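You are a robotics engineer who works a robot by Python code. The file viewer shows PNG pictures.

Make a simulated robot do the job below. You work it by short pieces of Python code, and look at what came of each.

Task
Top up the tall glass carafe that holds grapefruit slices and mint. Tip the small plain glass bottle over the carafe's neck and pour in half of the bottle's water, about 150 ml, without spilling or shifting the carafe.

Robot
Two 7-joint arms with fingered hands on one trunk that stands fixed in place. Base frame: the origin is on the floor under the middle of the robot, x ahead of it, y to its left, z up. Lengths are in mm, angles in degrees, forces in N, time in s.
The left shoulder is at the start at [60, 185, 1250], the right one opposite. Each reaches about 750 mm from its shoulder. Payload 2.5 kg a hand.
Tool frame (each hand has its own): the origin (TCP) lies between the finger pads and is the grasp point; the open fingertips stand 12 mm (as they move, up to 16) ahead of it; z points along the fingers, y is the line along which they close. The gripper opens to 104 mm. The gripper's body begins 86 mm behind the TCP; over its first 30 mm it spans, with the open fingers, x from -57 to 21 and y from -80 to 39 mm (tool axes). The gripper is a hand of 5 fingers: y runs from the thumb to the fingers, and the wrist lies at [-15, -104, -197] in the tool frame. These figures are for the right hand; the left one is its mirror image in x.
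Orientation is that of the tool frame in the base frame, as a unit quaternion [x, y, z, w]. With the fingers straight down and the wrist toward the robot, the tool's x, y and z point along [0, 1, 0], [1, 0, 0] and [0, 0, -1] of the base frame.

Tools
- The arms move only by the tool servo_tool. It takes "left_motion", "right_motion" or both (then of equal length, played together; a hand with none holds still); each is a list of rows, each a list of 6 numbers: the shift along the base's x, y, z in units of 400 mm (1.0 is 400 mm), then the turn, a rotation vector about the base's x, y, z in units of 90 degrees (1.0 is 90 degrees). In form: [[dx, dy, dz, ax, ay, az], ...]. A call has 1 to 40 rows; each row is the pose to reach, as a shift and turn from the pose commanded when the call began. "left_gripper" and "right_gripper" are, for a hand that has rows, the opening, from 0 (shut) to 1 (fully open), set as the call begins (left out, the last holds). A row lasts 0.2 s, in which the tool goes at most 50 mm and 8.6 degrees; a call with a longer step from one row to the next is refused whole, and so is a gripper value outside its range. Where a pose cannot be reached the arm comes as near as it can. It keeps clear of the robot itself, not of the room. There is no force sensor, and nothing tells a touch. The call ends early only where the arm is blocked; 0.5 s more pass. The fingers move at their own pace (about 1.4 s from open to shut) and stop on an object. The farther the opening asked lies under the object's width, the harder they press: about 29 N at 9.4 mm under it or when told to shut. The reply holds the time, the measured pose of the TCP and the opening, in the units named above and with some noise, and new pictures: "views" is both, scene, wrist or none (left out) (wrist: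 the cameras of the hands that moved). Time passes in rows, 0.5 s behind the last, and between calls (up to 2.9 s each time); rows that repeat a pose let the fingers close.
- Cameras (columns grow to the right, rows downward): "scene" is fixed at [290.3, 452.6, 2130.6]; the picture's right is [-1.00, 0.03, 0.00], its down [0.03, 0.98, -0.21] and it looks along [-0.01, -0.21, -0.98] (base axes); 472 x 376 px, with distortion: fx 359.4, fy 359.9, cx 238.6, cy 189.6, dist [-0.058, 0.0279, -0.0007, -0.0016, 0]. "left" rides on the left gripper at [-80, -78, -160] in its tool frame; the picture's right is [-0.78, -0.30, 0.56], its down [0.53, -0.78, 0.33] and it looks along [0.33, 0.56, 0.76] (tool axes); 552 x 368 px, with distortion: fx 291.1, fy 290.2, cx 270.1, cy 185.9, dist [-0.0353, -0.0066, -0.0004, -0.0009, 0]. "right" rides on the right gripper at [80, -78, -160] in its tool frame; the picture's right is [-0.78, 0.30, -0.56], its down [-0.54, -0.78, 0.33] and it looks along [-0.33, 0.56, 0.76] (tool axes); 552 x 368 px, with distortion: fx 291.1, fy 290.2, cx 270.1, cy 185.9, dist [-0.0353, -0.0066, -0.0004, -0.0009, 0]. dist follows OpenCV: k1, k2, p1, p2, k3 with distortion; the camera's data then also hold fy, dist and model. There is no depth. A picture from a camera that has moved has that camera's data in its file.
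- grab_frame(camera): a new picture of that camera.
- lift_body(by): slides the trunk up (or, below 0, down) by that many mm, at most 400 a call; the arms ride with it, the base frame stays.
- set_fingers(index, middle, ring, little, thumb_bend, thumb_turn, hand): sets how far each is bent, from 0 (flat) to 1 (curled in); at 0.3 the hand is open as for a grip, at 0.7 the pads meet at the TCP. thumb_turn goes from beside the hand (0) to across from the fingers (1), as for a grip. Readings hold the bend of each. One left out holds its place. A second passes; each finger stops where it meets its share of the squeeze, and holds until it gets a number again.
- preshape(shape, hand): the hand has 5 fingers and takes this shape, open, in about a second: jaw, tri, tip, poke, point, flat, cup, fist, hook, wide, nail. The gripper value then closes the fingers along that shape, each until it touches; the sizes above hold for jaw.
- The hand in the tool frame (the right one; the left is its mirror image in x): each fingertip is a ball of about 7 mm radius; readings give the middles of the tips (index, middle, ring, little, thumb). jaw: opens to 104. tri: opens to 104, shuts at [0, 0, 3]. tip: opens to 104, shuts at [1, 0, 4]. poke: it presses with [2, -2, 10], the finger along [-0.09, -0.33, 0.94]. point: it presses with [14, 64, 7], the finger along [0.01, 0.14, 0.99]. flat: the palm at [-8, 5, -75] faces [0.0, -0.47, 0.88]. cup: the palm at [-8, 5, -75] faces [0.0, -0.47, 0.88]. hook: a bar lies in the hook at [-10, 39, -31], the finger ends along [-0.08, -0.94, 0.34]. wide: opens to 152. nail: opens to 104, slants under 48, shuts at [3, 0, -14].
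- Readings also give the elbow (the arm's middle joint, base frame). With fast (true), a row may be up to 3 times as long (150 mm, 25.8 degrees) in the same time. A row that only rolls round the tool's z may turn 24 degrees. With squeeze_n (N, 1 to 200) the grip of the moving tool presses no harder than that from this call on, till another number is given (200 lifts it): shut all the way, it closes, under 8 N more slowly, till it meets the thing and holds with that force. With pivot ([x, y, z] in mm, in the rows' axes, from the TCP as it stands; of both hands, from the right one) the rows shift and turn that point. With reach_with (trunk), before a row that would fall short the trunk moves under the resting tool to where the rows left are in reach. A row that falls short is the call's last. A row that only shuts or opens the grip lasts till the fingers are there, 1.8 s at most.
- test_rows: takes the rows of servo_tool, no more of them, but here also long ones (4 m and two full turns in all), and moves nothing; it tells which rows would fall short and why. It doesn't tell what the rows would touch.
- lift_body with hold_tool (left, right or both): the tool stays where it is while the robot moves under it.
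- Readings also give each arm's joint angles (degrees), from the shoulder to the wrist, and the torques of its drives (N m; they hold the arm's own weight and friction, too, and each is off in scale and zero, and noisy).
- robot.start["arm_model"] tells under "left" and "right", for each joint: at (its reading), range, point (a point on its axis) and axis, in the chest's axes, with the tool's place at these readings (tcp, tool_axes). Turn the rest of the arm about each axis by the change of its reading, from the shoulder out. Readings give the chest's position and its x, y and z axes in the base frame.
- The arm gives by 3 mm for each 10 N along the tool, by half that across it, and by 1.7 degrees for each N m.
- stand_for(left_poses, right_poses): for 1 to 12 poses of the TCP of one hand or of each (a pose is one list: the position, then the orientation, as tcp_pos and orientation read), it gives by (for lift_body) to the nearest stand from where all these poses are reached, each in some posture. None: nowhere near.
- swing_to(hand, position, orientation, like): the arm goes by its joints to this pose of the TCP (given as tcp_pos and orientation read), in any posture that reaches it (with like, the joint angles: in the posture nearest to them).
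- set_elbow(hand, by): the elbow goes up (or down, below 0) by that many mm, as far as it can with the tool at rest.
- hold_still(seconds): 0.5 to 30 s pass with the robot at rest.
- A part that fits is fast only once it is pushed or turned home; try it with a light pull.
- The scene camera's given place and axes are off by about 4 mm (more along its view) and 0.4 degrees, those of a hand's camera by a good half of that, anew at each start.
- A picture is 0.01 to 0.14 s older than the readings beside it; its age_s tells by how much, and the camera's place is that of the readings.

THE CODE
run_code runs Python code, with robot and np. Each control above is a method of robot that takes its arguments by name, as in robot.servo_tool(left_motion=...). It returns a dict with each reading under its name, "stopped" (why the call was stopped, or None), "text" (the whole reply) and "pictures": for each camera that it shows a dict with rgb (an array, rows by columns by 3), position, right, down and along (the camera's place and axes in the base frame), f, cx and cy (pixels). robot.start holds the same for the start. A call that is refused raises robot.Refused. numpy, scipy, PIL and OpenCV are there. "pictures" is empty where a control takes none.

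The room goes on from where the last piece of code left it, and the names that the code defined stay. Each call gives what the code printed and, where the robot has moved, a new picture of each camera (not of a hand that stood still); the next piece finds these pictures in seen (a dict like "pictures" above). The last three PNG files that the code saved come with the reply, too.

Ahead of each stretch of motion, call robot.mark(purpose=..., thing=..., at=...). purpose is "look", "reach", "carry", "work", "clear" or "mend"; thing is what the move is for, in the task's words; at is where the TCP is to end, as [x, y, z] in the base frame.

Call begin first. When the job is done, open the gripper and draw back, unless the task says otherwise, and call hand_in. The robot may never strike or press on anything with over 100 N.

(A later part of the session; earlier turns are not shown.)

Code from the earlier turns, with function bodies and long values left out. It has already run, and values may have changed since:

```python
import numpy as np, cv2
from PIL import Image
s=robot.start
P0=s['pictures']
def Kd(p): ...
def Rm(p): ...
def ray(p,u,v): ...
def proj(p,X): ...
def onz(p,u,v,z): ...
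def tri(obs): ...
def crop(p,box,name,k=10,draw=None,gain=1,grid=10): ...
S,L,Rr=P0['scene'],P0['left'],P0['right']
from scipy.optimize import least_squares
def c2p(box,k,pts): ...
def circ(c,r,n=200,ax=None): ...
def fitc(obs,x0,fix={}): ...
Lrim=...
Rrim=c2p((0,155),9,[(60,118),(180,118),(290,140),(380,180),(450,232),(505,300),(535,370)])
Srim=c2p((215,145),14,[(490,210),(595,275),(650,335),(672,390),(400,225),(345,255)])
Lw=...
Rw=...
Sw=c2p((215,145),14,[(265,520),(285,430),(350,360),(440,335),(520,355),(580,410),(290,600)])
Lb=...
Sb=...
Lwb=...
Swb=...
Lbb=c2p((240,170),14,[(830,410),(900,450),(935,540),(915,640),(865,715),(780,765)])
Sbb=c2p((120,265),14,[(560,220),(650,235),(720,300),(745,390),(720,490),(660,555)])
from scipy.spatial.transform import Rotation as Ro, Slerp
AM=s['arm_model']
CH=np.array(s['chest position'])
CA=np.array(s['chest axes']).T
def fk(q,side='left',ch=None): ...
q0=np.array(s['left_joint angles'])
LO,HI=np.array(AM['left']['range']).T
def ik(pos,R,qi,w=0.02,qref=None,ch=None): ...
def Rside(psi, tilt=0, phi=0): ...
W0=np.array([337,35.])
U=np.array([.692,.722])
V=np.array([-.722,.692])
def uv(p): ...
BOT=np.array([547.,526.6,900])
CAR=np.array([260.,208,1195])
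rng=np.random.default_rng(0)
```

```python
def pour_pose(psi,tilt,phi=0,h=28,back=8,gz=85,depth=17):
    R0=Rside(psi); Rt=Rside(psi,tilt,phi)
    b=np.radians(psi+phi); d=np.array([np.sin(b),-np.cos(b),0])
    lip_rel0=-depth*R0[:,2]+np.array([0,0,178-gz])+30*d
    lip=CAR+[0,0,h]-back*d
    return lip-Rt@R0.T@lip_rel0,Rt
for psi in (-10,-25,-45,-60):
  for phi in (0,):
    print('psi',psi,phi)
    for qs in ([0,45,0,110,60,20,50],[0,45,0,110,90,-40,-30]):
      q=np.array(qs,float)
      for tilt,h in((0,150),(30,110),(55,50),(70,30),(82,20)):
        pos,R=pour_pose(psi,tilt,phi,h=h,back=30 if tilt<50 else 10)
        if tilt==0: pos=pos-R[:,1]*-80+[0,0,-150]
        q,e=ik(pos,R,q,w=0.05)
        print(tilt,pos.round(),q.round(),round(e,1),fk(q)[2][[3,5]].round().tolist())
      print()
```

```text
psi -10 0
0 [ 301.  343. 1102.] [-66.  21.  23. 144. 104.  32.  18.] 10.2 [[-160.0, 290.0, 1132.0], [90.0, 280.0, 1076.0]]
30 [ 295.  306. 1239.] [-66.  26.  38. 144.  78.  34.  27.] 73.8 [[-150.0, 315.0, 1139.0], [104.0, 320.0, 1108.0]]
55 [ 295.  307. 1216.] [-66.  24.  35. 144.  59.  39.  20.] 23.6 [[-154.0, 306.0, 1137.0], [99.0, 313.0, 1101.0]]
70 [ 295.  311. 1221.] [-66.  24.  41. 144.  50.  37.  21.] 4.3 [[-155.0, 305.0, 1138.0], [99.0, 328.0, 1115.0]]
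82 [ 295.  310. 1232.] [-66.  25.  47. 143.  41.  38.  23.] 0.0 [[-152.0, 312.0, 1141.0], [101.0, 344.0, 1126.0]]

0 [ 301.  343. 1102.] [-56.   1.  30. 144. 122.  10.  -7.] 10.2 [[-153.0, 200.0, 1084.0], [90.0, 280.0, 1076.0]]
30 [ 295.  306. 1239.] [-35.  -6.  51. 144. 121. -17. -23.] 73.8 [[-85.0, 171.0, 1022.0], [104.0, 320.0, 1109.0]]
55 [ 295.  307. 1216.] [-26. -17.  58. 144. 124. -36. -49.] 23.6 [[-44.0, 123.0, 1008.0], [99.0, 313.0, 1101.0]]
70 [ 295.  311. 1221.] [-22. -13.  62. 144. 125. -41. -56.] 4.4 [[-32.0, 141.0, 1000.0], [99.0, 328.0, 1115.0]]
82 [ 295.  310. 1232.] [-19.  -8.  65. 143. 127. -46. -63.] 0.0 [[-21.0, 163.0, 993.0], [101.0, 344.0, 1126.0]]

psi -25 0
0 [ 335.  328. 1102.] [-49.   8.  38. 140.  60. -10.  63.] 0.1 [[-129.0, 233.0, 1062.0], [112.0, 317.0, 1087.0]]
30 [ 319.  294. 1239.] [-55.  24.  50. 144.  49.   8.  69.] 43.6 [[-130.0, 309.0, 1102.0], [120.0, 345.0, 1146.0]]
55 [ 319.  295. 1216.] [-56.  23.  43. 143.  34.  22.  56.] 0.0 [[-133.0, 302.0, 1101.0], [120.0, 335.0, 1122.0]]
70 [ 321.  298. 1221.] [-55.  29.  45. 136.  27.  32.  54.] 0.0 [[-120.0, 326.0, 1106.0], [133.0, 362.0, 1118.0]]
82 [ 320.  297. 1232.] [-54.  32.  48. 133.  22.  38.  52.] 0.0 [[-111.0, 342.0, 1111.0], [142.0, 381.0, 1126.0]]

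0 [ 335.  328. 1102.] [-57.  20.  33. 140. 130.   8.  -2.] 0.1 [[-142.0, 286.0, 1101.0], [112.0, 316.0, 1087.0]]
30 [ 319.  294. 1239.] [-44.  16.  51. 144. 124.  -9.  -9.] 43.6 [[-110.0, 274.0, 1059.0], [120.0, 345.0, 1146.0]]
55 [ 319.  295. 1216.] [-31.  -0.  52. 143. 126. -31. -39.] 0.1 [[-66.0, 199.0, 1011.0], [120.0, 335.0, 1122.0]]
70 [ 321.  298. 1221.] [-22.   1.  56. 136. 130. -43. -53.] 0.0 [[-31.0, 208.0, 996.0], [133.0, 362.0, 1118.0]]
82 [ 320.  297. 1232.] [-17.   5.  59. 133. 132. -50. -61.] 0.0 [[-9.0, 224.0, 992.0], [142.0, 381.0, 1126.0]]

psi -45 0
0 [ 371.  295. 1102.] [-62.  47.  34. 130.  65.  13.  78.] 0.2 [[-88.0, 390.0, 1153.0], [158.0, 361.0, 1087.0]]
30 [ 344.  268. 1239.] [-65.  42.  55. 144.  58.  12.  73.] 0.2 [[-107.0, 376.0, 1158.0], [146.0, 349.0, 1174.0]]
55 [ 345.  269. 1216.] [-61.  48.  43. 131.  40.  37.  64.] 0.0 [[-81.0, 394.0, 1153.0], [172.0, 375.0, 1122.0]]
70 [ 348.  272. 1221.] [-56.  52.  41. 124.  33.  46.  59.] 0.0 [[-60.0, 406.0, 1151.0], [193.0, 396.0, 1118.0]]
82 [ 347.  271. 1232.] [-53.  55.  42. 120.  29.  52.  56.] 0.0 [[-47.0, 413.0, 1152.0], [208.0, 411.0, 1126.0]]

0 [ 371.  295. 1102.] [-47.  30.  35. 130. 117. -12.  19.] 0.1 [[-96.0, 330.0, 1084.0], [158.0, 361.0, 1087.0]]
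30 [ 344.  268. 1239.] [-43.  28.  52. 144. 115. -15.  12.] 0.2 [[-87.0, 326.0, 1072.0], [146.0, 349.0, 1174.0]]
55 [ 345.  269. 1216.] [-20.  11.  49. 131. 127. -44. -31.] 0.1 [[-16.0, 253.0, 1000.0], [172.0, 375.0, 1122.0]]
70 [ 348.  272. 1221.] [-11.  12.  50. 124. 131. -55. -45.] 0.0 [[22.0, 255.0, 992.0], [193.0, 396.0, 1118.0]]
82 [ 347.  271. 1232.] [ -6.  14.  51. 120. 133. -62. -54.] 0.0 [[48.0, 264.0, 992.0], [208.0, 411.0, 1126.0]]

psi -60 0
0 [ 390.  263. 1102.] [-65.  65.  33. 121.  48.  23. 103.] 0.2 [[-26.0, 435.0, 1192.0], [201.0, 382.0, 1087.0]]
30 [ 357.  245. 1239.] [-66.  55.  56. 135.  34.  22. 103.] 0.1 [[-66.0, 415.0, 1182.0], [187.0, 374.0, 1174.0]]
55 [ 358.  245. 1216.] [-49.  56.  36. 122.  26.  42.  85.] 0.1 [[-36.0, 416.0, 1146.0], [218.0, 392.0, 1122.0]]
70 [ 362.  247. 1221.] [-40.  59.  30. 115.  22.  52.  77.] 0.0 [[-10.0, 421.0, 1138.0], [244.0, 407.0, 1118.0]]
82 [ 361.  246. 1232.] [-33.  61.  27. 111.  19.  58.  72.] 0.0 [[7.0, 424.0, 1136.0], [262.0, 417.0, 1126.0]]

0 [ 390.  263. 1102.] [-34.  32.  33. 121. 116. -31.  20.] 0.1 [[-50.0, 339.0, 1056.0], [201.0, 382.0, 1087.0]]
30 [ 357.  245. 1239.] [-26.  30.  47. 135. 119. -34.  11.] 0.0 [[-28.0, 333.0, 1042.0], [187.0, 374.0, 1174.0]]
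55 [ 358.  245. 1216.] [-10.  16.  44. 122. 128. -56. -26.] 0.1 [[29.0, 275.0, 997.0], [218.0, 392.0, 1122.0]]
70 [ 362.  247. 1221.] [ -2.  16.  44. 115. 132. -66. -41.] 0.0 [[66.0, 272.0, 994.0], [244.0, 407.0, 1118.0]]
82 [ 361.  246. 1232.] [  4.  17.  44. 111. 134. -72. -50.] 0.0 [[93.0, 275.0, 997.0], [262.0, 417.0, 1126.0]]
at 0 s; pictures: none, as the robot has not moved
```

```python
from scipy.interpolate import CubicSpline, PchipInterpolator
def Rq(q): return Ro.from_quat(q).as_matrix()
def rows_from(poses,p0,R0):
    return [list(map(float,np.r_[(p-p0)/400,Ro.from_matrix(R@R0.T).as_rotvec()/(np.pi/2)])) for p,R in poses]
def steps(poses,p0,R0):
    out=[];pp,Rp=p0,R0
    for p,R in poses:
        out.append((np.linalg.norm(p-pp),np.degrees(Ro.from_matrix(R@Rp.T).magnitude())));pp,Rp=p,R
    return np.array(out)
def ease(n,a=0.25,b=0.25):
    t=(np.arange(1000)+.5)/1000
    v=np.ones(1000)
    if a>0: v=np.minimum(v,np.sin(np.clip(t/a,0,1)*np.pi/2))
    if b>0: v=np.minimum(v,np.sin(np.clip((1-t)/b,0,1)*np.pi/2))
    c=np.r_[0,np.cumsum(v)];c/=c[-1]
    return np.interp(np.arange(1,n+1)/n,np.linspace(0,1,1001),c)
HP=np.array([[x,y,z] for x in(-24,58) for y in(-68,74) for z in(11,-60)]+[[-100,-78,-160],[15,-104,-197],[15,-60,-130]],float)
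def sim(poses,q,verbose=True,w=0.3):
    for i,(p,R) in enumerate(poses):
        q,e=ik(p,R,q,w=w); J=fk(q)[2]; H=HP@R.T+p
        dc=np.hypot(np.maximum(np.hypot(*(H[:,:2]-CAR[:2]).T)-55,0),np.maximum(H[:,2]-CAR[2],0)).min()
        if verbose: print(i,p.round(),q.round(),round(e,1),'elb',J[3].round(),'wr',J[5].round(),'wr uv',uv(J[5]).round(),'hand umax %.0f zmax %.0f zmin %.0f dcar %.0f'%(uv(H)[:,0].max(),H[:,2].max(),H[:,2].min(),dc))
    return q
PSI=-15
Rg=Rside(PSI)
pre=BOT+[0,0,100]-Rg[:,2]*115
p0=np.array(s['left_tcp_pos']);R0=Rq(s['left_orientation'])
print(pre, np.degrees(Ro.from_matrix(Rg@R0.T).magnitude()))
def bez(P,t):
    P=[np.array(p,float) for p in P]
    while len(P)>1: P=[(1-t)*a+t*b for a,b in zip(P[:-1],P[1:])]
    return P[0]
def path1(n=26):
    sl=Slerp([0,1],Ro.from_matrix([R0,Rg]))
    out=[]
    for t in ease(n):
        out.append((bez([p0,p0+[40,70,-190],pre+[-90,-10,130],pre],t),sl(min(1,t/0.9)if False else t).as_matrix()))
    return out
poses=path1()
print(steps(poses,p0,R0).max(0))
sim(poses,q0)
print(robot.test_rows(left_motion=rows_from(poses,p0,R0))['text'])
```

```text
[ 435.91852998  556.36419019 1000.        ] 111.62957398655965
[30.4593496   5.24671946]
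0 [ 208.  323. 1493.] [  22.  141.   31.   63.  135. -114.    6.] 0.1 elb [  -6.  346. 1458.] wr [ 103.  340. 1689.] wr uv [ 58. 380.] hand umax 212 zmax 1689 zmin 1481 dcar 290
1 [ 210.  327. 1483.] [  24.  139.   30.   67.  134. -113.    8.] 0.4 elb [ -11.  355. 1448.] wr [ 101.  346. 1678.] wr uv [ 62. 385.] hand umax 217 zmax 1677 zmin 1469 dcar 283
2 [ 214.  333. 1468.] [  28.  135.   28.   73.  133. -110.   12.] 0.5 elb [ -18.  370. 1432.] wr [  99.  356. 1659.] wr uv [ 67. 394.] hand umax 224 zmax 1658 zmin 1450 dcar 272
3 [ 219.  341. 1448.] [  33.  129.   25.   80.  130. -107.   17.] 0.6 elb [ -23.  388. 1409.] wr [  97.  369. 1634.] wr uv [ 75. 405.] hand umax 234 zmax 1633 zmin 1425 dcar 257
4 [ 225.  352. 1425.] [  40.  123.   21.   87.  126. -105.   22.] 0.7 elb [ -24.  408. 1379.] wr [  94.  384. 1604.] wr uv [ 84. 417.] hand umax 247 zmax 1603 zmin 1396 dcar 234
5 [ 233.  364. 1400.] [  50.  115.   16.   94.  120. -104.   28.] 1.0 elb [ -18.  428. 1342.] wr [  93.  400. 1571.] wr uv [ 95. 429.] hand umax 261 zmax 1570 zmin 1365 dcar 211
6 [ 241.  377. 1374.] [  65.  106.    5.   99.  113. -106.   32.] 2.3 elb [-1.00e+00  4.44e+02  1.30e+03] wr [  92.  417. 1537.] wr uv [106. 441.] hand umax 276 zmax 1540 zmin 1333 dcar 189
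7 [ 250.  391. 1348.] [ 84. 112. -21. 104. 115. -96.  31.] 2.7 elb [ -34.  437. 1279.] wr [  92.  432. 1502.] wr uv [117. 452.] hand umax 291 zmax 1514 zmin 1303 dcar 169
8 [ 260.  405. 1323.] [ 93. 119. -38. 108. 116. -85.  29.] 1.3 elb [ -61.  427. 1261.] wr [  92.  448. 1465.] wr uv [128. 463.] hand umax 306 zmax 1488 zmin 1272 dcar 152
9 [ 270.  419. 1298.] [ 98. 124. -50. 111. 116. -77.  27.] 0.8 elb [ -78.  417. 1244.] wr [  93.  462. 1429.] wr uv [140. 472.] hand umax 323 zmax 1461 zmin 1243 dcar 140
10 [ 281.  434. 1274.] [102. 128. -60. 112. 115. -69.  26.] 0.6 elb [ -90.  409. 1229.] wr [  96.  476. 1392.] wr uv [151. 479.] hand umax 340 zmax 1435 zmin 1214 dcar 134
11 [ 292.  448. 1249.] [105. 130. -69. 113. 114. -61.  25.] 0.5 elb [ -97.  403. 1216.] wr [  99.  488. 1357.] wr uv [162. 485.] hand umax 356 zmax 1408 zmin 1187 dcar 134
12 [ 303.  462. 1225.] [108. 132. -78. 113. 113. -54.  24.] 0.4 elb [-100.  398. 1204.] wr [ 104.  498. 1321.] wr uv [173. 489.] hand umax 373 zmax 1381 zmin 1160 dcar 139
13 [ 315.  475. 1202.] [110. 133. -87. 112. 112. -47.  23.] 0.4 elb [-100.  395. 1192.] wr [ 109.  508. 1286.] wr uv [184. 491.] hand umax 390 zmax 1354 zmin 1134 dcar 150
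14 [ 327.  488. 1179.] [114. 134. -95. 110. 113. -41.  21.] 0.4 elb [ -97.  394. 1179.] wr [ 116.  516. 1251.] wr uv [194. 492.] hand umax 406 zmax 1327 zmin 1109 dcar 163
15 [ 339.  500. 1156.] [ 118.  134. -103.  107.  113.  -35.   19.] 0.4 elb [ -91.  393. 1165.] wr [ 124.  522. 1217.] wr uv [204. 490.] hand umax 422 zmax 1300 zmin 1086 dcar 176
16 [ 351.  512. 1134.] [ 123.  134. -111.  104.  114.  -30.   17.] 0.5 elb [ -82.  392. 1149.] wr [ 133.  526. 1183.] wr uv [213. 487.] hand umax 437 zmax 1273 zmin 1063 dcar 189
17 [ 364.  522. 1112.] [ 130.  135. -118.  100.  116.  -26.   14.] 0.6 elb [ -70.  389. 1129.] wr [ 143.  529. 1150.] wr uv [222. 481.] hand umax 451 zmax 1246 zmin 1042 dcar 203
18 [ 377.  532. 1091.] [ 137.  136. -125.   96.  117.  -24.   12.] 0.6 elb [ -56.  384. 1108.] wr [ 154.  529. 1119.] wr uv [230. 474.] hand umax 465 zmax 1219 zmin 1021 dcar 217
19 [ 389.  540. 1071.] [ 145.  139. -131.   92.  118.  -22.    8.] 0.6 elb [ -39.  375. 1085.] wr [ 166.  528. 1088.] wr uv [238. 464.] hand umax 478 zmax 1193 zmin 1002 dcar 230
20 [ 402.  546. 1051.] [ 153.  142. -135.   87.  119.  -22.    5.] 0.6 elb [ -19.  363. 1063.] wr [ 179.  525. 1059.] wr uv [244. 453.] hand umax 489 zmax 1167 zmin 985 dcar 242
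21 [ 413.  551. 1034.] [ 160.  145. -137.   83.  119.  -22.    2.] 0.6 elb [   0.  351. 1045.] wr [ 191.  520. 1034.] wr uv [250. 441.] hand umax 499 zmax 1145 zmin 970 dcar 251
22 [ 423.  554. 1019.] [ 164.  147. -139.   79.  124.  -21.   -4.] 1.1 elb [  15.  343. 1035.] wr [ 202.  516. 1014.] wr uv [254. 430.] hand umax 506 zmax 1126 zmin 958 dcar 255
23 [ 430.  555. 1009.] [ 166.  147. -142.   76.  133.  -19.  -11.] 2.0 elb [  23.  342. 1033.] wr [ 211.  512. 1000.] wr uv [257. 421.] hand umax 511 zmax 1112 zmin 949 dcar 252
24 [ 434.  556. 1002.] [ 167.  147. -144.   74.  141.  -18.  -18.] 1.8 elb [  27.  342. 1032.] wr [216. 509. 990.] wr uv [259. 415.] hand umax 514 zmax 1103 zmin 944 dcar 248
25 [ 436.  556. 1000.] [ 168.  147. -145.   73.  145.  -18.  -21.] 1.0 elb [  29.  341. 1032.] wr [218. 507. 986.] wr uv [259. 412.] hand umax 515 zmax 1100 zmin 942 dcar 247
every row is in reach
left fingertips at the last pose, as now bent (base frame): [[452.0, 610.0, 1006.0], [453.0, 611.0, 989.0], [450.0, 613.0, 972.0], [431.0, 615.0, 957.0], [421.0, 498.0, 1000.0]]
at 0 s; pictures: scene
```

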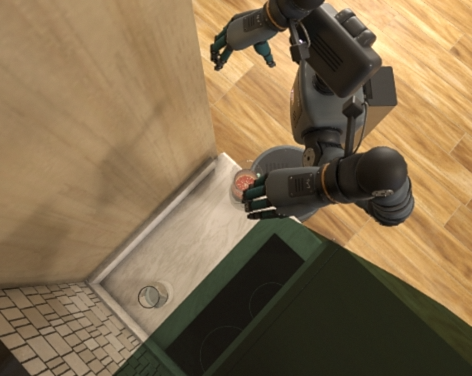

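```python
r=robot.test_rows(left_motion=rows_from(poses,p0,R0)); print({k:v for k,v in r.items() if k!='pictures'})
for qs in ([-15,35,25,73,100,-5,20],[-10,55,-10,73,60,10,80],[0,20,50,73,100,-20,0]):
    qp,e=ik(pre,Rg,np.array(qs,float),w=0.05); print('end',qp.round(),e)
    for t in np.linspace(0,1,11):
        q=q0+(qp-q0)*t; p,R,J=fk(q); H=HP@R.T+p
        print(p.round(),'elb',J[3].round(),'wr',J[5].round(),uv(J[5]).round(),'hand umax %.0f vmax %.0f zmax %.0f zmin %.0f'%(uv(H)[:,0].max(),uv(H)[:,1].max(),H[:,2].max(),H[:,2].min()))
```

```text
{'stopped': None, 'text': 'every row is in reach\nleft fingertips at the last pose, as now bent (base frame): [[452.0, 610.0, 1006.0], [453.0, 611.0, 989.0], [450.0, 613.0, 972.0], [431.0, 615.0, 957.0], [421.0, 498.0, 1000.0]]', 'every row is in reach': '', 'left fingertips at the last pose, as now bent (base frame)': [[452.0, 610.0, 1006.0], [453.0, 611.0, 989.0], [450.0, 613.0, 972.0], [431.0, 615.0, 957.0], [421.0, 498.0, 1000.0]]}
end [ -5.  25.  46.  73. 115. -26.  -4.] 0.09394610608390717
[ 206.  319. 1496.] elb [  -5.  341. 1461.] wr [ 101.  334. 1694.] [ 53. 377.] hand umax 208 vmax 381 zmax 1693 zmin 1485
[ 257.  351. 1478.] elb [  16.  382. 1430.] wr [ 133.  405. 1656.] [126. 403.] hand umax 267 vmax 403 zmax 1656 zmin 1450
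[ 305.  380. 1455.] elb [  36.  416. 1390.] wr [ 164.  467. 1606.] [192. 424.] hand umax 323 vmax 423 zmax 1613 zmin 1410
[ 349.  408. 1426.] elb [  54.  439. 1343.] wr [ 193.  518. 1543.] [249. 438.] hand umax 377 vmax 438 zmax 1574 zmin 1367
[ 388.  435. 1392.] elb [  69.  452. 1291.] wr [ 218.  558. 1470.] [295. 448.] hand umax 426 vmax 448 zmax 1524 zmin 1320
[ 421.  464. 1350.] elb [  78.  455. 1236.] wr [ 236.  584. 1390.] [327. 453.] hand umax 469 vmax 452 zmax 1464 zmin 1270
[ 446.  492. 1299.] elb [  82.  446. 1181.] wr [ 248.  597. 1305.] [344. 453.] hand umax 504 vmax 453 zmax 1397 zmin 1216
[ 461.  518. 1238.] elb [  82.  426. 1129.] wr [ 252.  595. 1219.] [345. 449.] hand umax 527 vmax 449 zmax 1325 zmin 1156
[ 466.  540. 1167.] elb [  76.  396. 1082.] wr [ 248.  578. 1135.] [331. 440.] hand umax 543 vmax 440 zmax 1250 zmin 1090
[ 458.  554. 1087.] elb [  66.  358. 1042.] wr [ 236.  549. 1056.] [301. 428.] hand umax 540 vmax 428 zmax 1174 zmin 1018
[ 436.  556. 1000.] elb [  53.  313. 1012.] wr [218. 506. 985.] [258. 412.] hand umax 515 vmax 412 zmax 1100 zmin 942
end [-25.  55.   9.  73.  65.  26.  88.] 0.029126846133955196
[ 206.  319. 1496.] elb [  -5.  341. 1461.] wr [ 101.  334. 1694.] [ 53. 377.] hand umax 208 vmax 381 zmax 1693 zmin 1485
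[ 286.  367. 1479.] elb [  20.  373. 1440.] wr [ 154.  395. 1657.] [133. 381.] hand umax 300 vmax 381 zmax 1657 zmin 1450
[ 359.  419. 1450.] elb [  43.  401. 1413.] wr [ 202.  448. 1607.] [205. 383.] hand umax 384 vmax 382 zmax 1620 zmin 1407
[ 421.  472. 1408.] elb [  61.  423. 1379.] wr [ 244.  493. 1543.] [266. 384.] hand umax 461 vmax 383 zmax 1578 zmin 1355
[ 468.  521. 1354.] elb [  74.  440. 1340.] wr [ 276.  528. 1469.] [314. 385.] hand umax 523 vmax 385 zmax 1522 zmin 1295
[ 499.  563. 1292.] elb [  80.  451. 1298.] wr [ 297.  552. 1388.] [346. 387.] hand umax 569 vmax 386 zmax 1455 zmin 1230
[ 514.  592. 1226.] elb [  80.  455. 1255.] wr [ 306.  566. 1302.] [361. 390.] hand umax 599 vmax 390 zmax 1383 zmin 1162
[ 514.  607. 1160.] elb [  72.  453. 1212.] wr [ 301.  567. 1215.] [360. 394.] hand umax 609 vmax 394 zmax 1307 zmin 1095
[ 500.  605. 1098.] elb [  59.  444. 1172.] wr [ 284.  558. 1132.] [341. 400.] hand umax 597 vmax 400 zmax 1233 zmin 1034
[ 474.  588. 1044.] elb [  39.  429. 1136.] wr [ 256.  537. 1054.] [307. 406.] hand umax 565 vmax 406 zmax 1163 zmin 982
[ 436.  556. 1000.] elb [  15.  408. 1105.] wr [218. 507. 985.] [258. 412.] hand umax 515 vmax 412 zmax 1100 zmin 942
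end [ -1.  22.  51.  73. 105. -31.  -1.] 0.015917296939804166
[ 206.  319. 1496.] elb [  -5.  341. 1461.] wr [ 101.  334. 1694.] [ 53. 377.] hand umax 208 vmax 381 zmax 1693 zmin 1485
[ 254.  354. 1479.] elb [  15.  383. 1429.] wr [ 129.  405. 1657.] [123. 407.] hand umax 267 vmax 406 zmax 1656 zmin 1450
[ 300.  385. 1456.] elb [  35.  417. 1387.] wr [ 157.  468. 1606.] [188. 430.] hand umax 323 vmax 429 zmax 1614 zmin 1411
[ 343.  415. 1428.] elb [  53.  441. 1339.] wr [ 183.  521. 1544.] [245. 447.] hand umax 377 vmax 447 zmax 1575 zmin 1368
[ 381.  444. 1394.] elb [  68.  453. 1286.] wr [ 207.  561. 1471.] [290. 458.] hand umax 426 vmax 458 zmax 1525 zmin 1322
[ 413.  474. 1352.] elb [  79.  454. 1230.] wr [ 225.  588. 1392.] [322. 464.] hand umax 470 vmax 463 zmax 1466 zmin 1272
[ 438.  502. 1300.] elb [  86.  443. 1174.] wr [ 237.  601. 1307.] [340. 464.] hand umax 504 vmax 463 zmax 1399 zmin 1217
[ 454.  528. 1239.] elb [  87.  422. 1122.] wr [ 243.  599. 1221.] [342. 458.] hand umax 529 vmax 458 zmax 1327 zmin 1157
[ 460.  548. 1167.] elb [  84.  390. 1075.] wr [ 241.  582. 1137.] [329. 448.] hand umax 544 vmax 447 zmax 1251 zmin 1090
[ 455.  558. 1087.] elb [  78.  349. 1035.] wr [ 233.  551. 1057.] [300. 432.] hand umax 541 vmax 432 zmax 1174 zmin 1018
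[ 436.  556. 1000.] elb [  68.  301. 1006.] wr [218. 507. 985.] [258. 412.] hand umax 515 vmax 412 zmax 1100 zmin 942
at 0 s; pictures: scene
```

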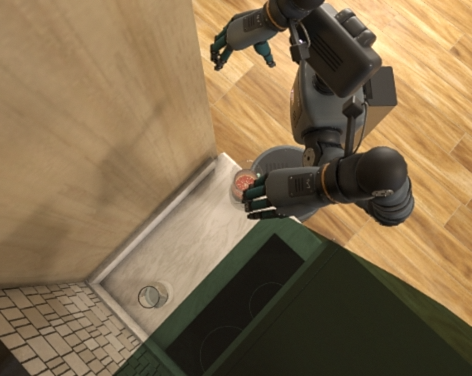

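```python
def avg(cam,n=6):
    fs=[robot.grab_frame(camera=cam) for _ in range(n)]
    ps=[f['pictures'][cam] for f in fs]
    p=dict(ps[0]); p['rgb']=np.mean([x['rgb'] for x in ps],0)
    for k in('position','right','down','along'): p[k]=np.mean([x[k] for x in ps],0)
    return p
S1=avg('scene');L1=avg('left');R1=avg('right')
def gam(p,name,g=0.45,k=3):
    im=(np.clip(p['rgb']/255.,0,1)**g*255).astype(np.uint8)
    Image.fromarray(im).resize((im.shape[1]*k,im.shape[0]*k),Image.LANCZOS).save(name)
gam(S1,'a.png');gam(L1,'b.png')
```

```text
at 0 s; pictures: a.png, b.png
```

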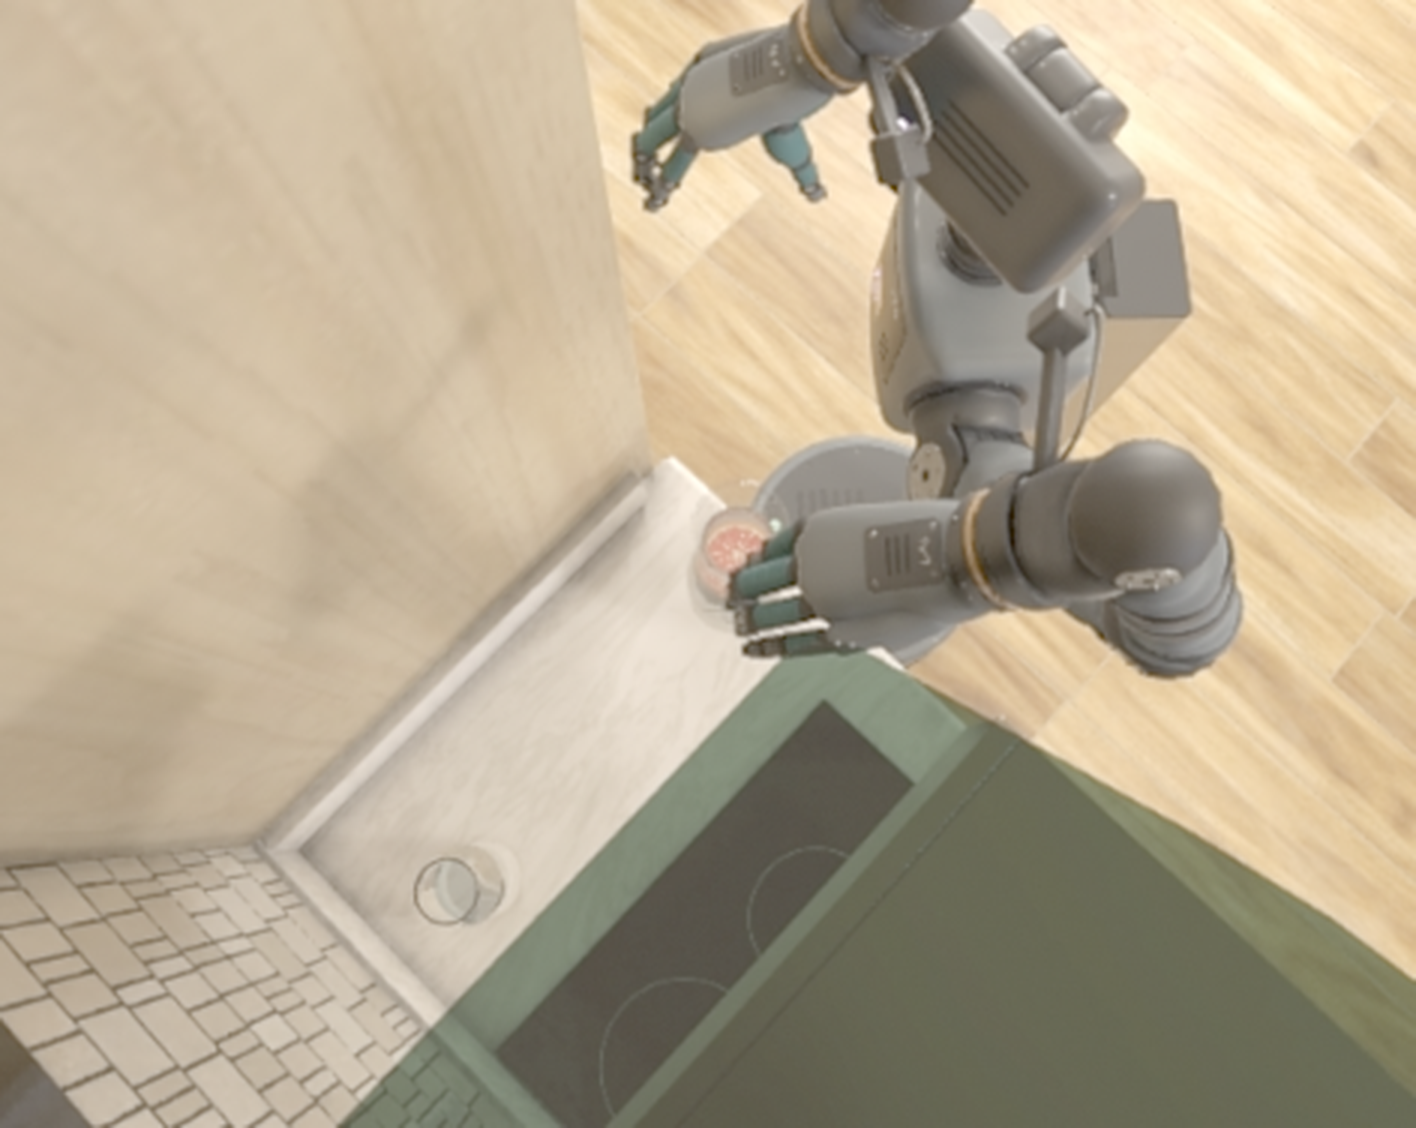

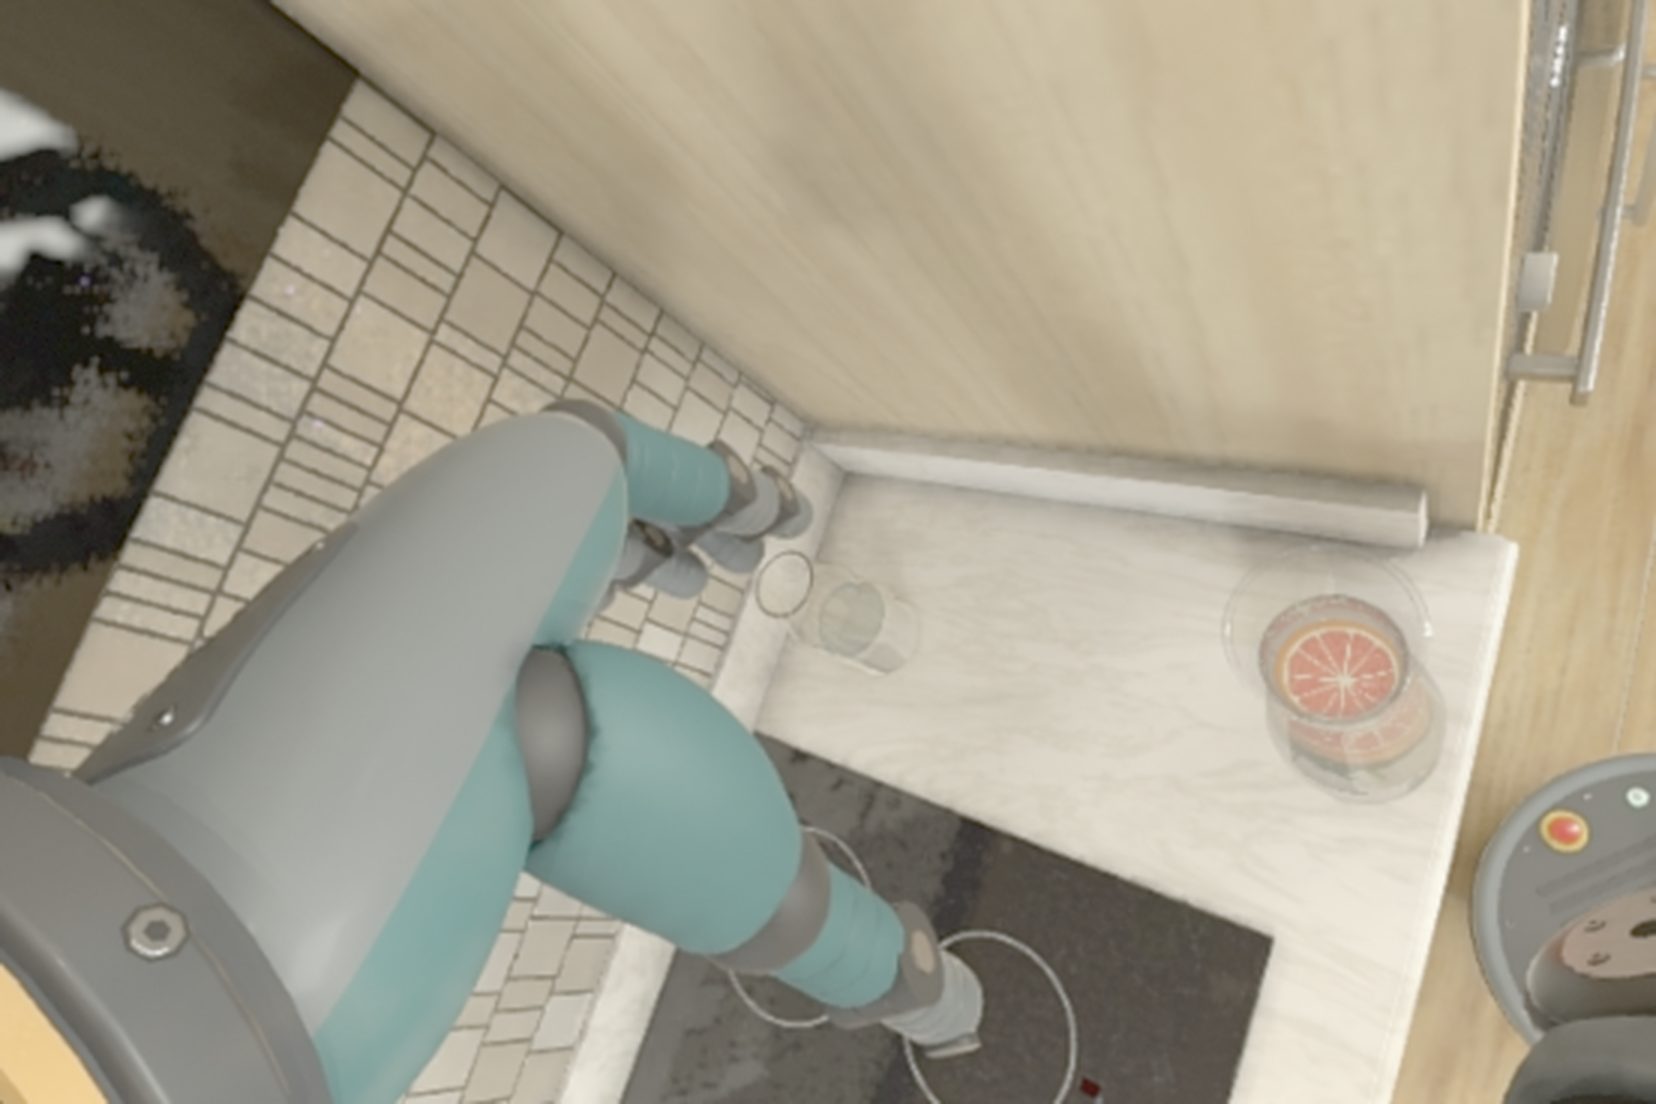

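```python
for z in (1550,1600,1630,1660,1700):
    a=onz(S,290,216.7,z); b=onz(S,145,343,z)
    pts=np.array([a+(b-a)*t for t in np.linspace(0,1,6)])
    print(z,uv(a).round(),uv(b).round(),proj(L,pts).round().tolist())
def arm_pts(q):
    p,R,J=fk(q); H=HP@R.T+p
    seg=[J[1]+(J[3]-J[1])*t for t in np.linspace(0,1,6)]+[J[3]+(J[5]-J[3])*t for t in np.linspace(0,1,6)]+[J[5]+(R@np.array([15,0,-75.])+p-J[5])*t for t in np.linspace(0,1,4)]
    return np.vstack([seg,H]),np.r_[[50]*8,[40]*8,[0]*8,25,35,35],p
def clear(q):
    X,rad,p=arm_pts(q); w=uv(X)
    hood=(np.linalg.norm(np.c_[np.maximum(150-w[:,0],0),np.maximum(320-w[:,1],0),np.maximum(1620-X[:,2],0)],axis=1)-rad).min()
    wall=(600-w[:,0]-rad).min()
    car=(np.hypot(np.maximum(np.hypot(*(X[:,:2]-CAR[:2]).T)-55,0),np.maximum(X[:,2]-CAR[2],0))-rad).min()
    bot=(np.hypot(np.maximum(np.hypot(*(X[:,:2]-BOT[:2]).T)-41,0),np.maximum(X[:,2]-1078,0))-rad).min()
    return np.array([hood,wall,car,bot,(X[:,2]-rad).min()-900]),p
print(clear(q0))
for A,psi in (((330,490,1100),-5),((310,470,1130),-10),((340,480,1080),0),((330,470,1130),-15),((300,450,1150),-15)):
  for qs in ([-45,55,20,105,65,26,88],[-35,40,30,105,75,15,70]):
    qp,e=ik(np.array(A,float),Rside(psi),np.array(qs,float),w=0.05)
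    C=[clear(q0+(qp-q0)*t) for t in np.linspace(0,1,41)]
    T=np.array([c[1] for c in C]); d=(T[-1]-T[0])/np.linalg.norm(T[-1]-T[0])
    dev=np.linalg.norm(np.cross(T-T[0],d),axis=1).max()
    print(A,psi,qp.round(),fk(qp)[2][3].round(),'clear',np.min([c[0] for c in C],0).round(),'dev',dev.round())
```

```text
1550 [152. 330.] [449. 293.] [[156.0, 268.0], [117.0, 230.0], [90.0, 204.0], [72.0, 185.0], [57.0, 171.0], [47.0, 160.0]]
1600 [162. 329.] [433. 295.] [[56.0, 246.0], [35.0, 209.0], [21.0, 185.0], [12.0, 168.0], [5.0, 155.0], [0.0, 146.0]]
1630 [168. 329.] [424. 297.] [[-25.0, 228.0], [-29.0, 193.0], [-31.0, 170.0], [-32.0, 155.0], [-33.0, 144.0], [-33.0, 135.0]]
1660 [174. 328.] [415. 298.] [[-118.0, 202.0], [-101.0, 172.0], [-90.0, 152.0], [-82.0, 140.0], [-76.0, 130.0], [-71.0, 123.0]]
1700 [182. 328.] [403. 300.] [[-129.0, 165.0], [-170.0, 141.0], [-162.0, 126.0], [-148.0, 116.0], [-136.0, 110.0], [-126.0, 105.0]]
(array([  9.4429633 , 392.46012978, 106.39005876, 485.92535557,
       300.24955999]), array([ 205.63338307,  319.4437592 , 1496.21327594]))
(330, 490, 1100) -5 [-66.  39.  43. 124. 122.  30.  28.] [-119.  364. 1155.] clear [-40. 171. 104.  37. 142.] dev 227.0
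(330, 490, 1100) -5 [-66.  39.  43. 124. 122.  30.  28.] [-119.  364. 1155.] clear [-40. 171. 104.  38. 142.] dev 227.0
(310, 470, 1130) -10 [-66.  28.  52. 130. 129.  14.  19.] [-145.  327. 1145.] clear [-40. 207.  98.  77. 172.] dev 213.0
(310, 470, 1130) -10 [-43.  13.  58. 130.  56. -17.  79.] [-109.  264. 1054.] clear [-40. 161. 103.  41. 103.] dev 168.0
(340, 480, 1080) 0 [-66.  47.  32. 125. 123.  48.  27.] [ -93.  391. 1164.] clear [-40. 161. 104.  30. 122.] dev 240.0
(340, 480, 1080) 0 [-62.  43.  33. 125. 124.  43.  23.] [-100.  376. 1145.] clear [-40. 163. 104.  30. 122.] dev 233.0
(330, 470, 1130) -15 [-50.  24.  55. 125.  53.  -9.  89.] [-117.  310. 1088.] clear [-40. 144. 104.  23. 137.] dev 166.0
(330, 470, 1130) -15 [-46.  22.  56. 125.  63. -13.  76.] [-109.  300. 1073.] clear [-40. 155. 104.  34. 123.] dev 162.0
(300, 450, 1150) -15 [-66.  23.  58. 133. 146.   5.   3.] [-156.  308. 1143.] clear [-40. 235.  69. 112. 175.] dev 198.0
(300, 450, 1150) -15 [-54.  17.  61. 133.  67. -12.  77.] [-140.  280. 1095.] clear [-40. 177. 104.  60. 137.] dev 174.0
at 0 s; pictures: none, as the robot has not moved
```

```python
def show(qa,qb,n=11):
    for t in np.linspace(0,1,n):
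        q=qa+(qb-qa)*t; X,rad,p=arm_pts(q); w=uv(X)
        hi=X[:,2]+rad>1600
        print(p.round(),q.round(),'umax of parts over 1600: %.0f'%((w[:,0]+rad)[hi].max() if hi.any() else -1),'ztop of parts past u150: %.0f'%((X[:,2]+rad)[w[:,0]+rad>150].max()),clear(q)[0].round())
qp,e=ik(np.array([310,470,1130.]),Rside(-10),np.array([-35,40,30,105,75,15,70.]),w=0.05)
show(q0,qp)
print()
# first a step down
q=q0.copy()
for t in np.linspace(0,1,9)[1:]:
    q,e=ik(p0+t*np.array([15,40,-130]),Slerp([0,1],Ro.from_matrix([R0,Rg]))(t*0.2).as_matrix(),q,w=0.1)
print(q.round(),e); qm=q
for A,psi in (((330,500,1080),-10),((360,530,1050),-15),((400,550,1020),-15)):
    qp,e=ik(np.array(A,float),Rside(psi),np.array([-25,50,15,85,60,25,85.]),w=0.05); print(A,qp.round(),fk(qp)[2][3].round()); show(qm,qp,9)
```

```text
[ 206.  319. 1496.] [  22.  142.   31.   62.  135. -115.    5.] umax of parts over 1600: 165 ztop of parts past u150: 1611 [  9. 392. 106. 486. 300.]
[ 280.  352. 1451.] [  15.  129.   34.   69.  127. -105.   13.] umax of parts over 1600: 223 ztop of parts past u150: 1683 [-28. 312. 106. 401. 300.]
[ 343.  374. 1396.] [  9. 117.  37.  76. 119. -96.  20.] umax of parts over 1600: 245 ztop of parts past u150: 1617 [  3. 249. 106. 319. 300.]
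[ 394.  386. 1338.] [  2. 104.  39.  83. 111. -86.  27.] umax of parts over 1600: -1 ztop of parts past u150: 1545 [ 78. 204. 106. 241. 300.]
[ 430.  394. 1281.] [ -4.  91.  42.  90. 103. -76.  35.] umax of parts over 1600: -1 ztop of parts past u150: 1488 [154. 175. 106. 173. 300.]
[ 450.  400. 1231.] [-11.  78.  45.  96.  96. -66.  42.] umax of parts over 1600: -1 ztop of parts past u150: 1432 [201. 162. 103. 114. 255.]
[ 455.  409. 1189.] [-17.  65.  48. 103.  88. -56.  49.] umax of parts over 1600: -1 ztop of parts past u150: 1380 [246. 162. 104.  68. 200.]
[ 442.  423. 1158.] [-24.  52.  50. 110.  80. -47.  57.] umax of parts over 1600: -1 ztop of parts past u150: 1334 [287. 172. 106.  41. 154.]
[ 413.  440. 1137.] [-30.  39.  53. 117.  72. -37.  64.] umax of parts over 1600: -1 ztop of parts past u150: 1296 [324. 180. 106.  59. 122.]
[ 367.  458. 1127.] [-37.  26.  56. 123.  64. -27.  71.] umax of parts over 1600: -1 ztop of parts past u150: 1269 [351. 200. 106. 108. 105.]
[ 310.  470. 1130.] [-43.  13.  58. 130.  56. -17.  79.] umax of parts over 1600: -1 ztop of parts past u150: 1255 [365. 237. 106. 173. 104.]

[  72.  105.    3.  104.  114. -110.   36.] 0.2265052850319521
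(330, 500, 1080) [-45.  22.  48. 116.  54.  -2.  82.] [-103.  301. 1068.]
[ 223.  362. 1366.] [  72.  105.    3.  104.  114. -110.   36.] umax of parts over 1600: -1 ztop of parts past u150: 1538 [ 72. 348. 106. 362. 300.]
[ 314.  337. 1363.] [ 58.  94.   8. 106. 107. -97.  42.] umax of parts over 1600: -1 ztop of parts past u150: 1547 [ 74. 301. 106. 315. 300.]
[ 389.  312. 1344.] [ 43.  84.  14. 107.  99. -83.  47.] umax of parts over 1600: -1 ztop of parts past u150: 1531 [118. 263. 102. 279. 297.]
[ 445.  300. 1316.] [ 28.  74.  20. 109.  92. -70.  53.] umax of parts over 1600: -1 ztop of parts past u150: 1493 [159. 231.  94. 245. 249.]
[ 482.  309. 1277.] [ 14.  64.  26. 110.  84. -56.  59.] umax of parts over 1600: -1 ztop of parts past u150: 1439 [204. 204.  92. 199. 195.]
[ 494.  342. 1227.] [ -1.  53.  31. 111.  76. -43.  64.] umax of parts over 1600: -1 ztop of parts past u150: 1372 [258. 184.  95. 122. 147.]
[ 475.  393. 1170.] [-16.  43.  37. 113.  69. -29.  70.] umax of parts over 1600: -1 ztop of parts past u150: 1302 [319. 171. 104.  53. 114.]
[ 418.  451. 1115.] [-30.  33.  43. 114.  61. -16.  76.] umax of parts over 1600: -1 ztop of parts past u150: 1242 [378. 169. 106.  50. 103.]
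[ 330.  500. 1080.] [-45.  22.  48. 116.  54.  -2.  82.] umax of parts over 1600: -1 ztop of parts past u150: 1205 [388. 201. 106. 157. 117.]
(360, 530, 1050) [-51.  43.  37.  98.  61.  17.  87.] [ -77.  378. 1118.]
[ 223.  362. 1366.] [  72.  105.    3.  104.  114. -110.   36.] umax of parts over 1600: -1 ztop of parts past u150: 1538 [ 72. 348. 106. 362. 300.]
[ 317.  345. 1369.] [ 57.  97.   7. 104. 108. -95.  42.] umax of parts over 1600: -1 ztop of parts past u150: 1550 [ 70. 292. 106. 315. 300.]
[ 400.  333. 1353.] [ 42.  89.  11. 103. 101. -79.  49.] umax of parts over 1600: -1 ztop of parts past u150: 1542 [106. 242. 106. 271. 300.]
[ 465.  335. 1320.] [ 26.  82.  16. 102.  94. -63.  55.] umax of parts over 1600: -1 ztop of parts past u150: 1501 [151. 197. 100. 224. 278.]
[ 508.  354. 1272.] [ 11.  74.  20. 101.  88. -47.  61.] umax of parts over 1600: -1 ztop of parts past u150: 1440 [203. 161.  97. 165. 236.]
[ 523.  391. 1211.] [ -5.  66.  24. 100.  81. -31.  68.] umax of parts over 1600: -1 ztop of parts past u150: 1365 [265. 137.  99.  89. 197.]
[ 503.  439. 1145.] [-20.  58.  29. 100.  75. -15.  74.] umax of parts over 1600: -1 ztop of parts past u150: 1287 [334. 118. 105.   7. 169.]
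[ 446.  489. 1087.] [-35.  51.  33.  99.  68.   1.  80.] umax of parts over 1600: -1 ztop of parts past u150: 1219 [388. 122. 106.  27. 125.]
[ 360.  530. 1050.] [-51.  43.  37.  98.  61.  17.  87.] umax of parts over 1600: -1 ztop of parts past u150: 1175 [388. 157. 106. 132.  92.]
(400, 550, 1020) [-38.  51.  24.  84.  62.  22.  89.] [ -28.  399. 1110.]
[ 223.  362. 1366.] [  72.  105.    3.  104.  114. -110.   36.] umax of parts over 1600: -1 ztop of parts past u150: 1538 [ 72. 348. 106. 362. 300.]
[ 317.  353. 1375.] [ 58.  98.   5. 102. 108. -94.  42.] umax of parts over 1600: -1 ztop of parts past u150: 1553 [ 67. 287. 106. 317. 300.]
[ 403.  354. 1365.] [ 45.  91.   8.  99. 101. -77.  49.] umax of parts over 1600: -1 ztop of parts past u150: 1554 [ 90. 227. 106. 274. 300.]
[ 474.  368. 1335.] [ 31.  84.  11.  97.  95. -61.  56.] umax of parts over 1600: -1 ztop of parts past u150: 1515 [132. 172. 101. 225. 291.]
[ 523.  396. 1286.] [ 17.  78.  13.  94.  88. -44.  62.] umax of parts over 1600: -1 ztop of parts past u150: 1453 [186. 127.  98. 163. 255.]
[ 544.  435. 1219.] [  3.  71.  16.  91.  82. -28.  69.] umax of parts over 1600: -1 ztop of parts past u150: 1374 [254.  91.  97.  88. 219.]
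[ 530.  479. 1145.] [-11.  64.  19.  89.  75. -11.  75.] umax of parts over 1600: -1 ztop of parts past u150: 1288 [333.  71. 101.   8. 186.]
[ 480.  520. 1075.] [-25.  57.  21.  86.  68.   5.  82.] umax of parts over 1600: -1 ztop of parts past u150: 1208 [388.  77. 106.  25. 115.]
[ 400.  550. 1020.] [-38.  51.  24.  84.  62.  22.  89.] umax of parts over 1600: -1 ztop of parts past u150: 1145 [388. 114. 106. 108.  62.]
at 0 s; pictures: none, as the robot has not moved
```

```python
from scipy.optimize import minimize
PSI=-18; Rg=Rside(PSI); pre=BOT+[0,0,98]-Rg[:,2]*110
qpre,e=ik(pre,Rg,np.array([-15,50,10,65,55,25,90.]),w=0.05); print(qpre.round(),fk(qpre)[2][3].round())
def segcost(qa,qb,n=13):
    C=[clear(qa+(qb-qa)*t) for t in np.linspace(0,1,n)[1:]]
    T=np.array([fk(qa)[0]]+[c[1] for c in C]); c=np.min([c[0] for c in C],0)
    Ln=np.linalg.norm(np.diff(T,axis=0),axis=1).sum()
    pen=(np.maximum(np.array([22,90,75,60,60])-c,0)**2).sum()
    return Ln,pen,c,T
def cost(q):
    Ln,pen,c,T=segcost(q0,q)
    p,R,J=fk(q)
    return Ln+np.linalg.norm(p-pre)+pen+1.5*np.degrees(Ro.from_matrix(R@Rg.T).magnitude())+0.01*((q-qpre)**2).sum()
best=[]
for x0 in ([-45,55,20,105,65,26,88],[-30,50,-10,110,70,15,70],[-50,60,-30,110,80,15,70]):
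    r=minimize(cost,np.array(x0,float),method='L-BFGS-B',bounds=[(-58,60),(20,72),(-60,70),(40,135),(10,100),(12,60),(40,130)],options=dict(maxiter=40,eps=0.05))
    Ln,pen,c,T=segcost(q0,r.x); p,R,J=fk(r.x)
    print(r.x.round(),round(r.fun),Ln.round(),c.round(),p.round(),np.degrees(Ro.from_matrix(R@Rg.T).as_rotvec()).round(),J[3].round()); best.append((r.fun,r.x))
qA=min(best,key=lambda a:a[0])[1]; show(q0,qA)
```

```text
[-21.  57.   5.  67.  54.  28. 101.] [  28.  412. 1107.]
[ 56.  72.  70. 135. 100.  12.  88.] 2389 697.0 [  1. 368.  94. 370. 269.] [-197.  231. 1497.] [  43. -131.  -43.] [ 118.  447. 1219.]
[ 56.  72.  70. 135. 100.  12.  40.] 2348 660.0 [  3. 368.  94. 369. 270.] [-179.  222. 1514.] [  63. -132.   18.] [ 118.  447. 1220.]
[ 57.  72.  70. 135.  83.  60.  57.] 2877 965.0 [ -4. 354.  94. 369. 270.] [-230.  258. 1341.] [-45. 160. -19.] [ 119.  447. 1220.]
[ 206.  319. 1496.] [  22.  142.   31.   62.  135. -115.    5.] umax of parts over 1600: 165 ztop of parts past u150: 1611 [  9. 392. 106. 486. 300.]
[ 238.  317. 1509.] [  25.  135.   35.   70.  132. -102.    9.] umax of parts over 1600: 176 ztop of parts past u150: 1621 [  2. 372. 106. 497. 300.]
[ 258.  306. 1534.] [ 29. 128.  39.  77. 128. -90.  12.] umax of parts over 1600: 213 ztop of parts past u150: 1638 [  3. 369. 106. 525. 300.]
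[ 261.  288. 1568.] [ 32. 121.  43.  84. 124. -77.  16.] umax of parts over 1600: 213 ztop of parts past u150: 1659 [  5. 387. 106. 527. 300.]
[ 242.  267. 1608.] [ 36. 114.  47.  92. 121. -64.  19.] umax of parts over 1600: 176 ztop of parts past u150: 1697 [ 23. 424. 106. 519. 300.]
Traceback (most recent call last):
  File "code12", line 20, in <module>
    qA=min(best,key=lambda a:a[0])[1]; show(q0,qA)
                                       ~~~~^^^^^^^
  File "code11", line 6, in show
    print(p.round(),q.round(),'umax of parts over 1600: %.0f'%((w[:,0]+rad)[hi].max() if hi.any() else -1),'ztop of parts past u150: %.0f'%((X[:,2]+rad)[w[:,0]+rad>150].max()),clear(q)[0].round())
                                                                                                                                            ~~~~~~~~~~~~~~~~~~~~~~~~~~~~~~~~^^
ValueError: zero-size array to reduction operation maximum which has no identity
at 0 s; pictures: none, as the robot has not moved
```

```python
PSI=-18; Rg=Rside(PSI); pre=BOT+[0,0,120]-Rg[:,2]*135
qpre,e=ik(pre,Rg,np.array([-15,50,10,65,55,25,90.]),w=0.05); print(pre.round(),qpre.round(),fk(qpre)[2][3].round(),clear(qpre)[0].round())
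def segcost(qa,qb,n=13,need=(25,90,80,55,55)):
    C=[clear(qa+(qb-qa)*t) for t in np.linspace(0,1,n)[1:]]
    T=np.array([fk(qa)[0]]+[c[1] for c in C]); c=np.min([c[0] for c in C],0)
    Ln=np.linalg.norm(np.diff(T,axis=0),axis=1).sum()
    pen=(np.maximum(np.array(need)-c,0)**2).sum()
    return Ln,pen,c,T
def cost(q):
    a=segcost(q0,q);b=segcost(q,qpre)
    return a[0]+b[0]+a[1]+b[1]+0.004*(((q-q0)**2).sum()+((q-qpre)**2).sum())
best=[]
for x0 in ([-10,90,25,95,115,-85,30],[-20,70,15,95,90,-30,60],[0,110,20,85,125,-105,15]):
    r=minimize(cost,np.array(x0,float),method='L-BFGS-B',bounds=list(zip(LO+4,HI-4)),options=dict(maxiter=40,eps=0.05))
    a=segcost(q0,r.x);b=segcost(r.x,qpre)
    print(r.x.round(),round(r.fun),a[0].round(),b[0].round(),a[2].round(),b[2].round(),fk(r.x)[0].round()); best.append((r.fun,r.x))
qM=min(best,key=lambda a:a[0])[1]; show(q0,qM); print(); show(qM,qpre)
```

```text
[ 419.  568. 1020.] [-33.  59.  15.  73.  56.  27. 102.] [   3.  418. 1125.] [388.  87. 106. 100.  62.]
[-54.  89. 102. 140.  44. -87.  95.] 2012 302.0 466.0 [  4. 240. 104. 286. 300.] [193.  68. 106.  49.  62.] [ 404.  343. 1366.]
[-62. 104.  88. 140. 130. -18.  87.] 2294 490.0 834.0 [  9. 353.  96. 380. 300.] [200.  68.  96.  50.  62.] [ 296.    3. 1342.]
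[ 37. 143.  10. 140.  96. -43.  31.] 2560 272.0 704.0 [  7. 318.  88. 372. 300.] [155.  60. 101.  41.  62.] [ 353.  243. 1330.]
[ 206.  319. 1496.] [  22.  142.   31.   62.  135. -115.    5.] umax of parts over 1600: 165 ztop of parts past u150: 1611 [  9. 392. 106. 486. 300.]
[ 252.  324. 1465.] [  14.  137.   38.   70.  126. -112.   14.] umax of parts over 1600: 177 ztop of parts past u150: 1666 [  0. 354. 106. 436. 300.]
[ 293.  327. 1434.] [   6.  132.   46.   78.  117. -110.   23.] umax of parts over 1600: 179 ztop of parts past u150: 1635 [ 10. 324. 106. 392. 300.]
[ 329.  329. 1404.] [  -1.  126.   53.   86.  108. -107.   32.] umax of parts over 1600: 193 ztop of parts past u150: 1645 [ 25. 300. 106. 356. 300.]
[ 360.  330. 1378.] [  -9.  121.   60.   94.   99. -104.   41.] umax of parts over 1600: 169 ztop of parts past u150: 1611 [ 52. 279. 106. 327. 300.]
[ 385.  330. 1358.] [ -16.  116.   67.  101.   90. -101.   50.] umax of parts over 1600: -1 ztop of parts past u150: 1577 [ 79. 262. 106. 305. 300.]
[ 404.  332. 1345.] [-24. 110.  74. 109.  81. -98.  59.] umax of parts over 1600: -1 ztop of parts past u150: 1546 [104. 250. 106. 291. 300.]
[ 417.  334. 1339.] [-32. 105.  81. 117.  72. -96.  68.] umax of parts over 1600: -1 ztop of parts past u150: 1516 [128. 242. 104. 286. 300.]
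[ 421.  338. 1342.] [-39.  99.  88. 124.  62. -93.  77.] umax of parts over 1600: -1 ztop of parts past u150: 1471 [151. 239. 103. 288. 300.]
[ 417.  342. 1351.] [-47.  94.  95. 132.  53. -90.  86.] umax of parts over 1600: -1 ztop of parts past u150: 1453 [175. 243. 104. 297. 300.]
[ 404.  343. 1366.] [-54.  89. 102. 140.  44. -87.  95.] umax of parts over 1600: -1 ztop of parts past u150: 1459 [193. 254. 106. 301. 300.]

[ 404.  343. 1366.] [-54.  89. 102. 140.  44. -87.  95.] umax of parts over 1600: -1 ztop of parts past u150: 1459 [193. 254. 106. 301. 300.]
[ 432.  361. 1348.] [-52.  86.  93. 133.  45. -76.  95.] umax of parts over 1600: -1 ztop of parts past u150: 1481 [196. 218. 106. 271. 300.]
[ 456.  383. 1326.] [-50.  83.  85. 127.  47. -64.  96.] umax of parts over 1600: -1 ztop of parts past u150: 1472 [193. 184. 106. 238. 289.]
[ 475.  410. 1300.] [-48.  80.  76. 120.  48. -53.  97.] umax of parts over 1600: -1 ztop of parts past u150: 1454 [196. 152. 106. 199. 277.]
[ 487.  439. 1270.] [-46.  77.  67. 113.  49. -41.  98.] umax of parts over 1600: -1 ztop of parts past u150: 1427 [209. 124. 106. 159. 264.]
[ 493.  469. 1235.] [-44.  74.  59. 107.  50. -30.  98.] umax of parts over 1600: -1 ztop of parts past u150: 1392 [234. 100. 106. 116. 250.]
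[ 492.  499. 1196.] [-41.  71.  50. 100.  51. -19.  99.] umax of parts over 1600: -1 ztop of parts past u150: 1349 [272.  81. 106.  72. 228.]
[ 483.  526. 1154.] [-39.  68.  41.  93.  52.  -7. 100.] umax of parts over 1600: -1 ztop of parts past u150: 1301 [319.  70. 106.  44. 189.]
[ 468.  547. 1109.] [-37.  65.  33.  87.  53.   4. 100.] umax of parts over 1600: -1 ztop of parts past u150: 1249 [371.  67. 106.  61. 147.]
[ 446.  562. 1064.] [-35.  62.  24.  80.  54.  16. 101.] umax of parts over 1600: -1 ztop of parts past u150: 1196 [388.  72. 106.  77. 104.]
[ 419.  568. 1020.] [-33.  59.  15.  73.  56.  27. 102.] umax of parts over 1600: -1 ztop of parts past u150: 1145 [388.  87. 106. 100.  62.]
at 0 s; pictures: none, as the robot has not moved
```

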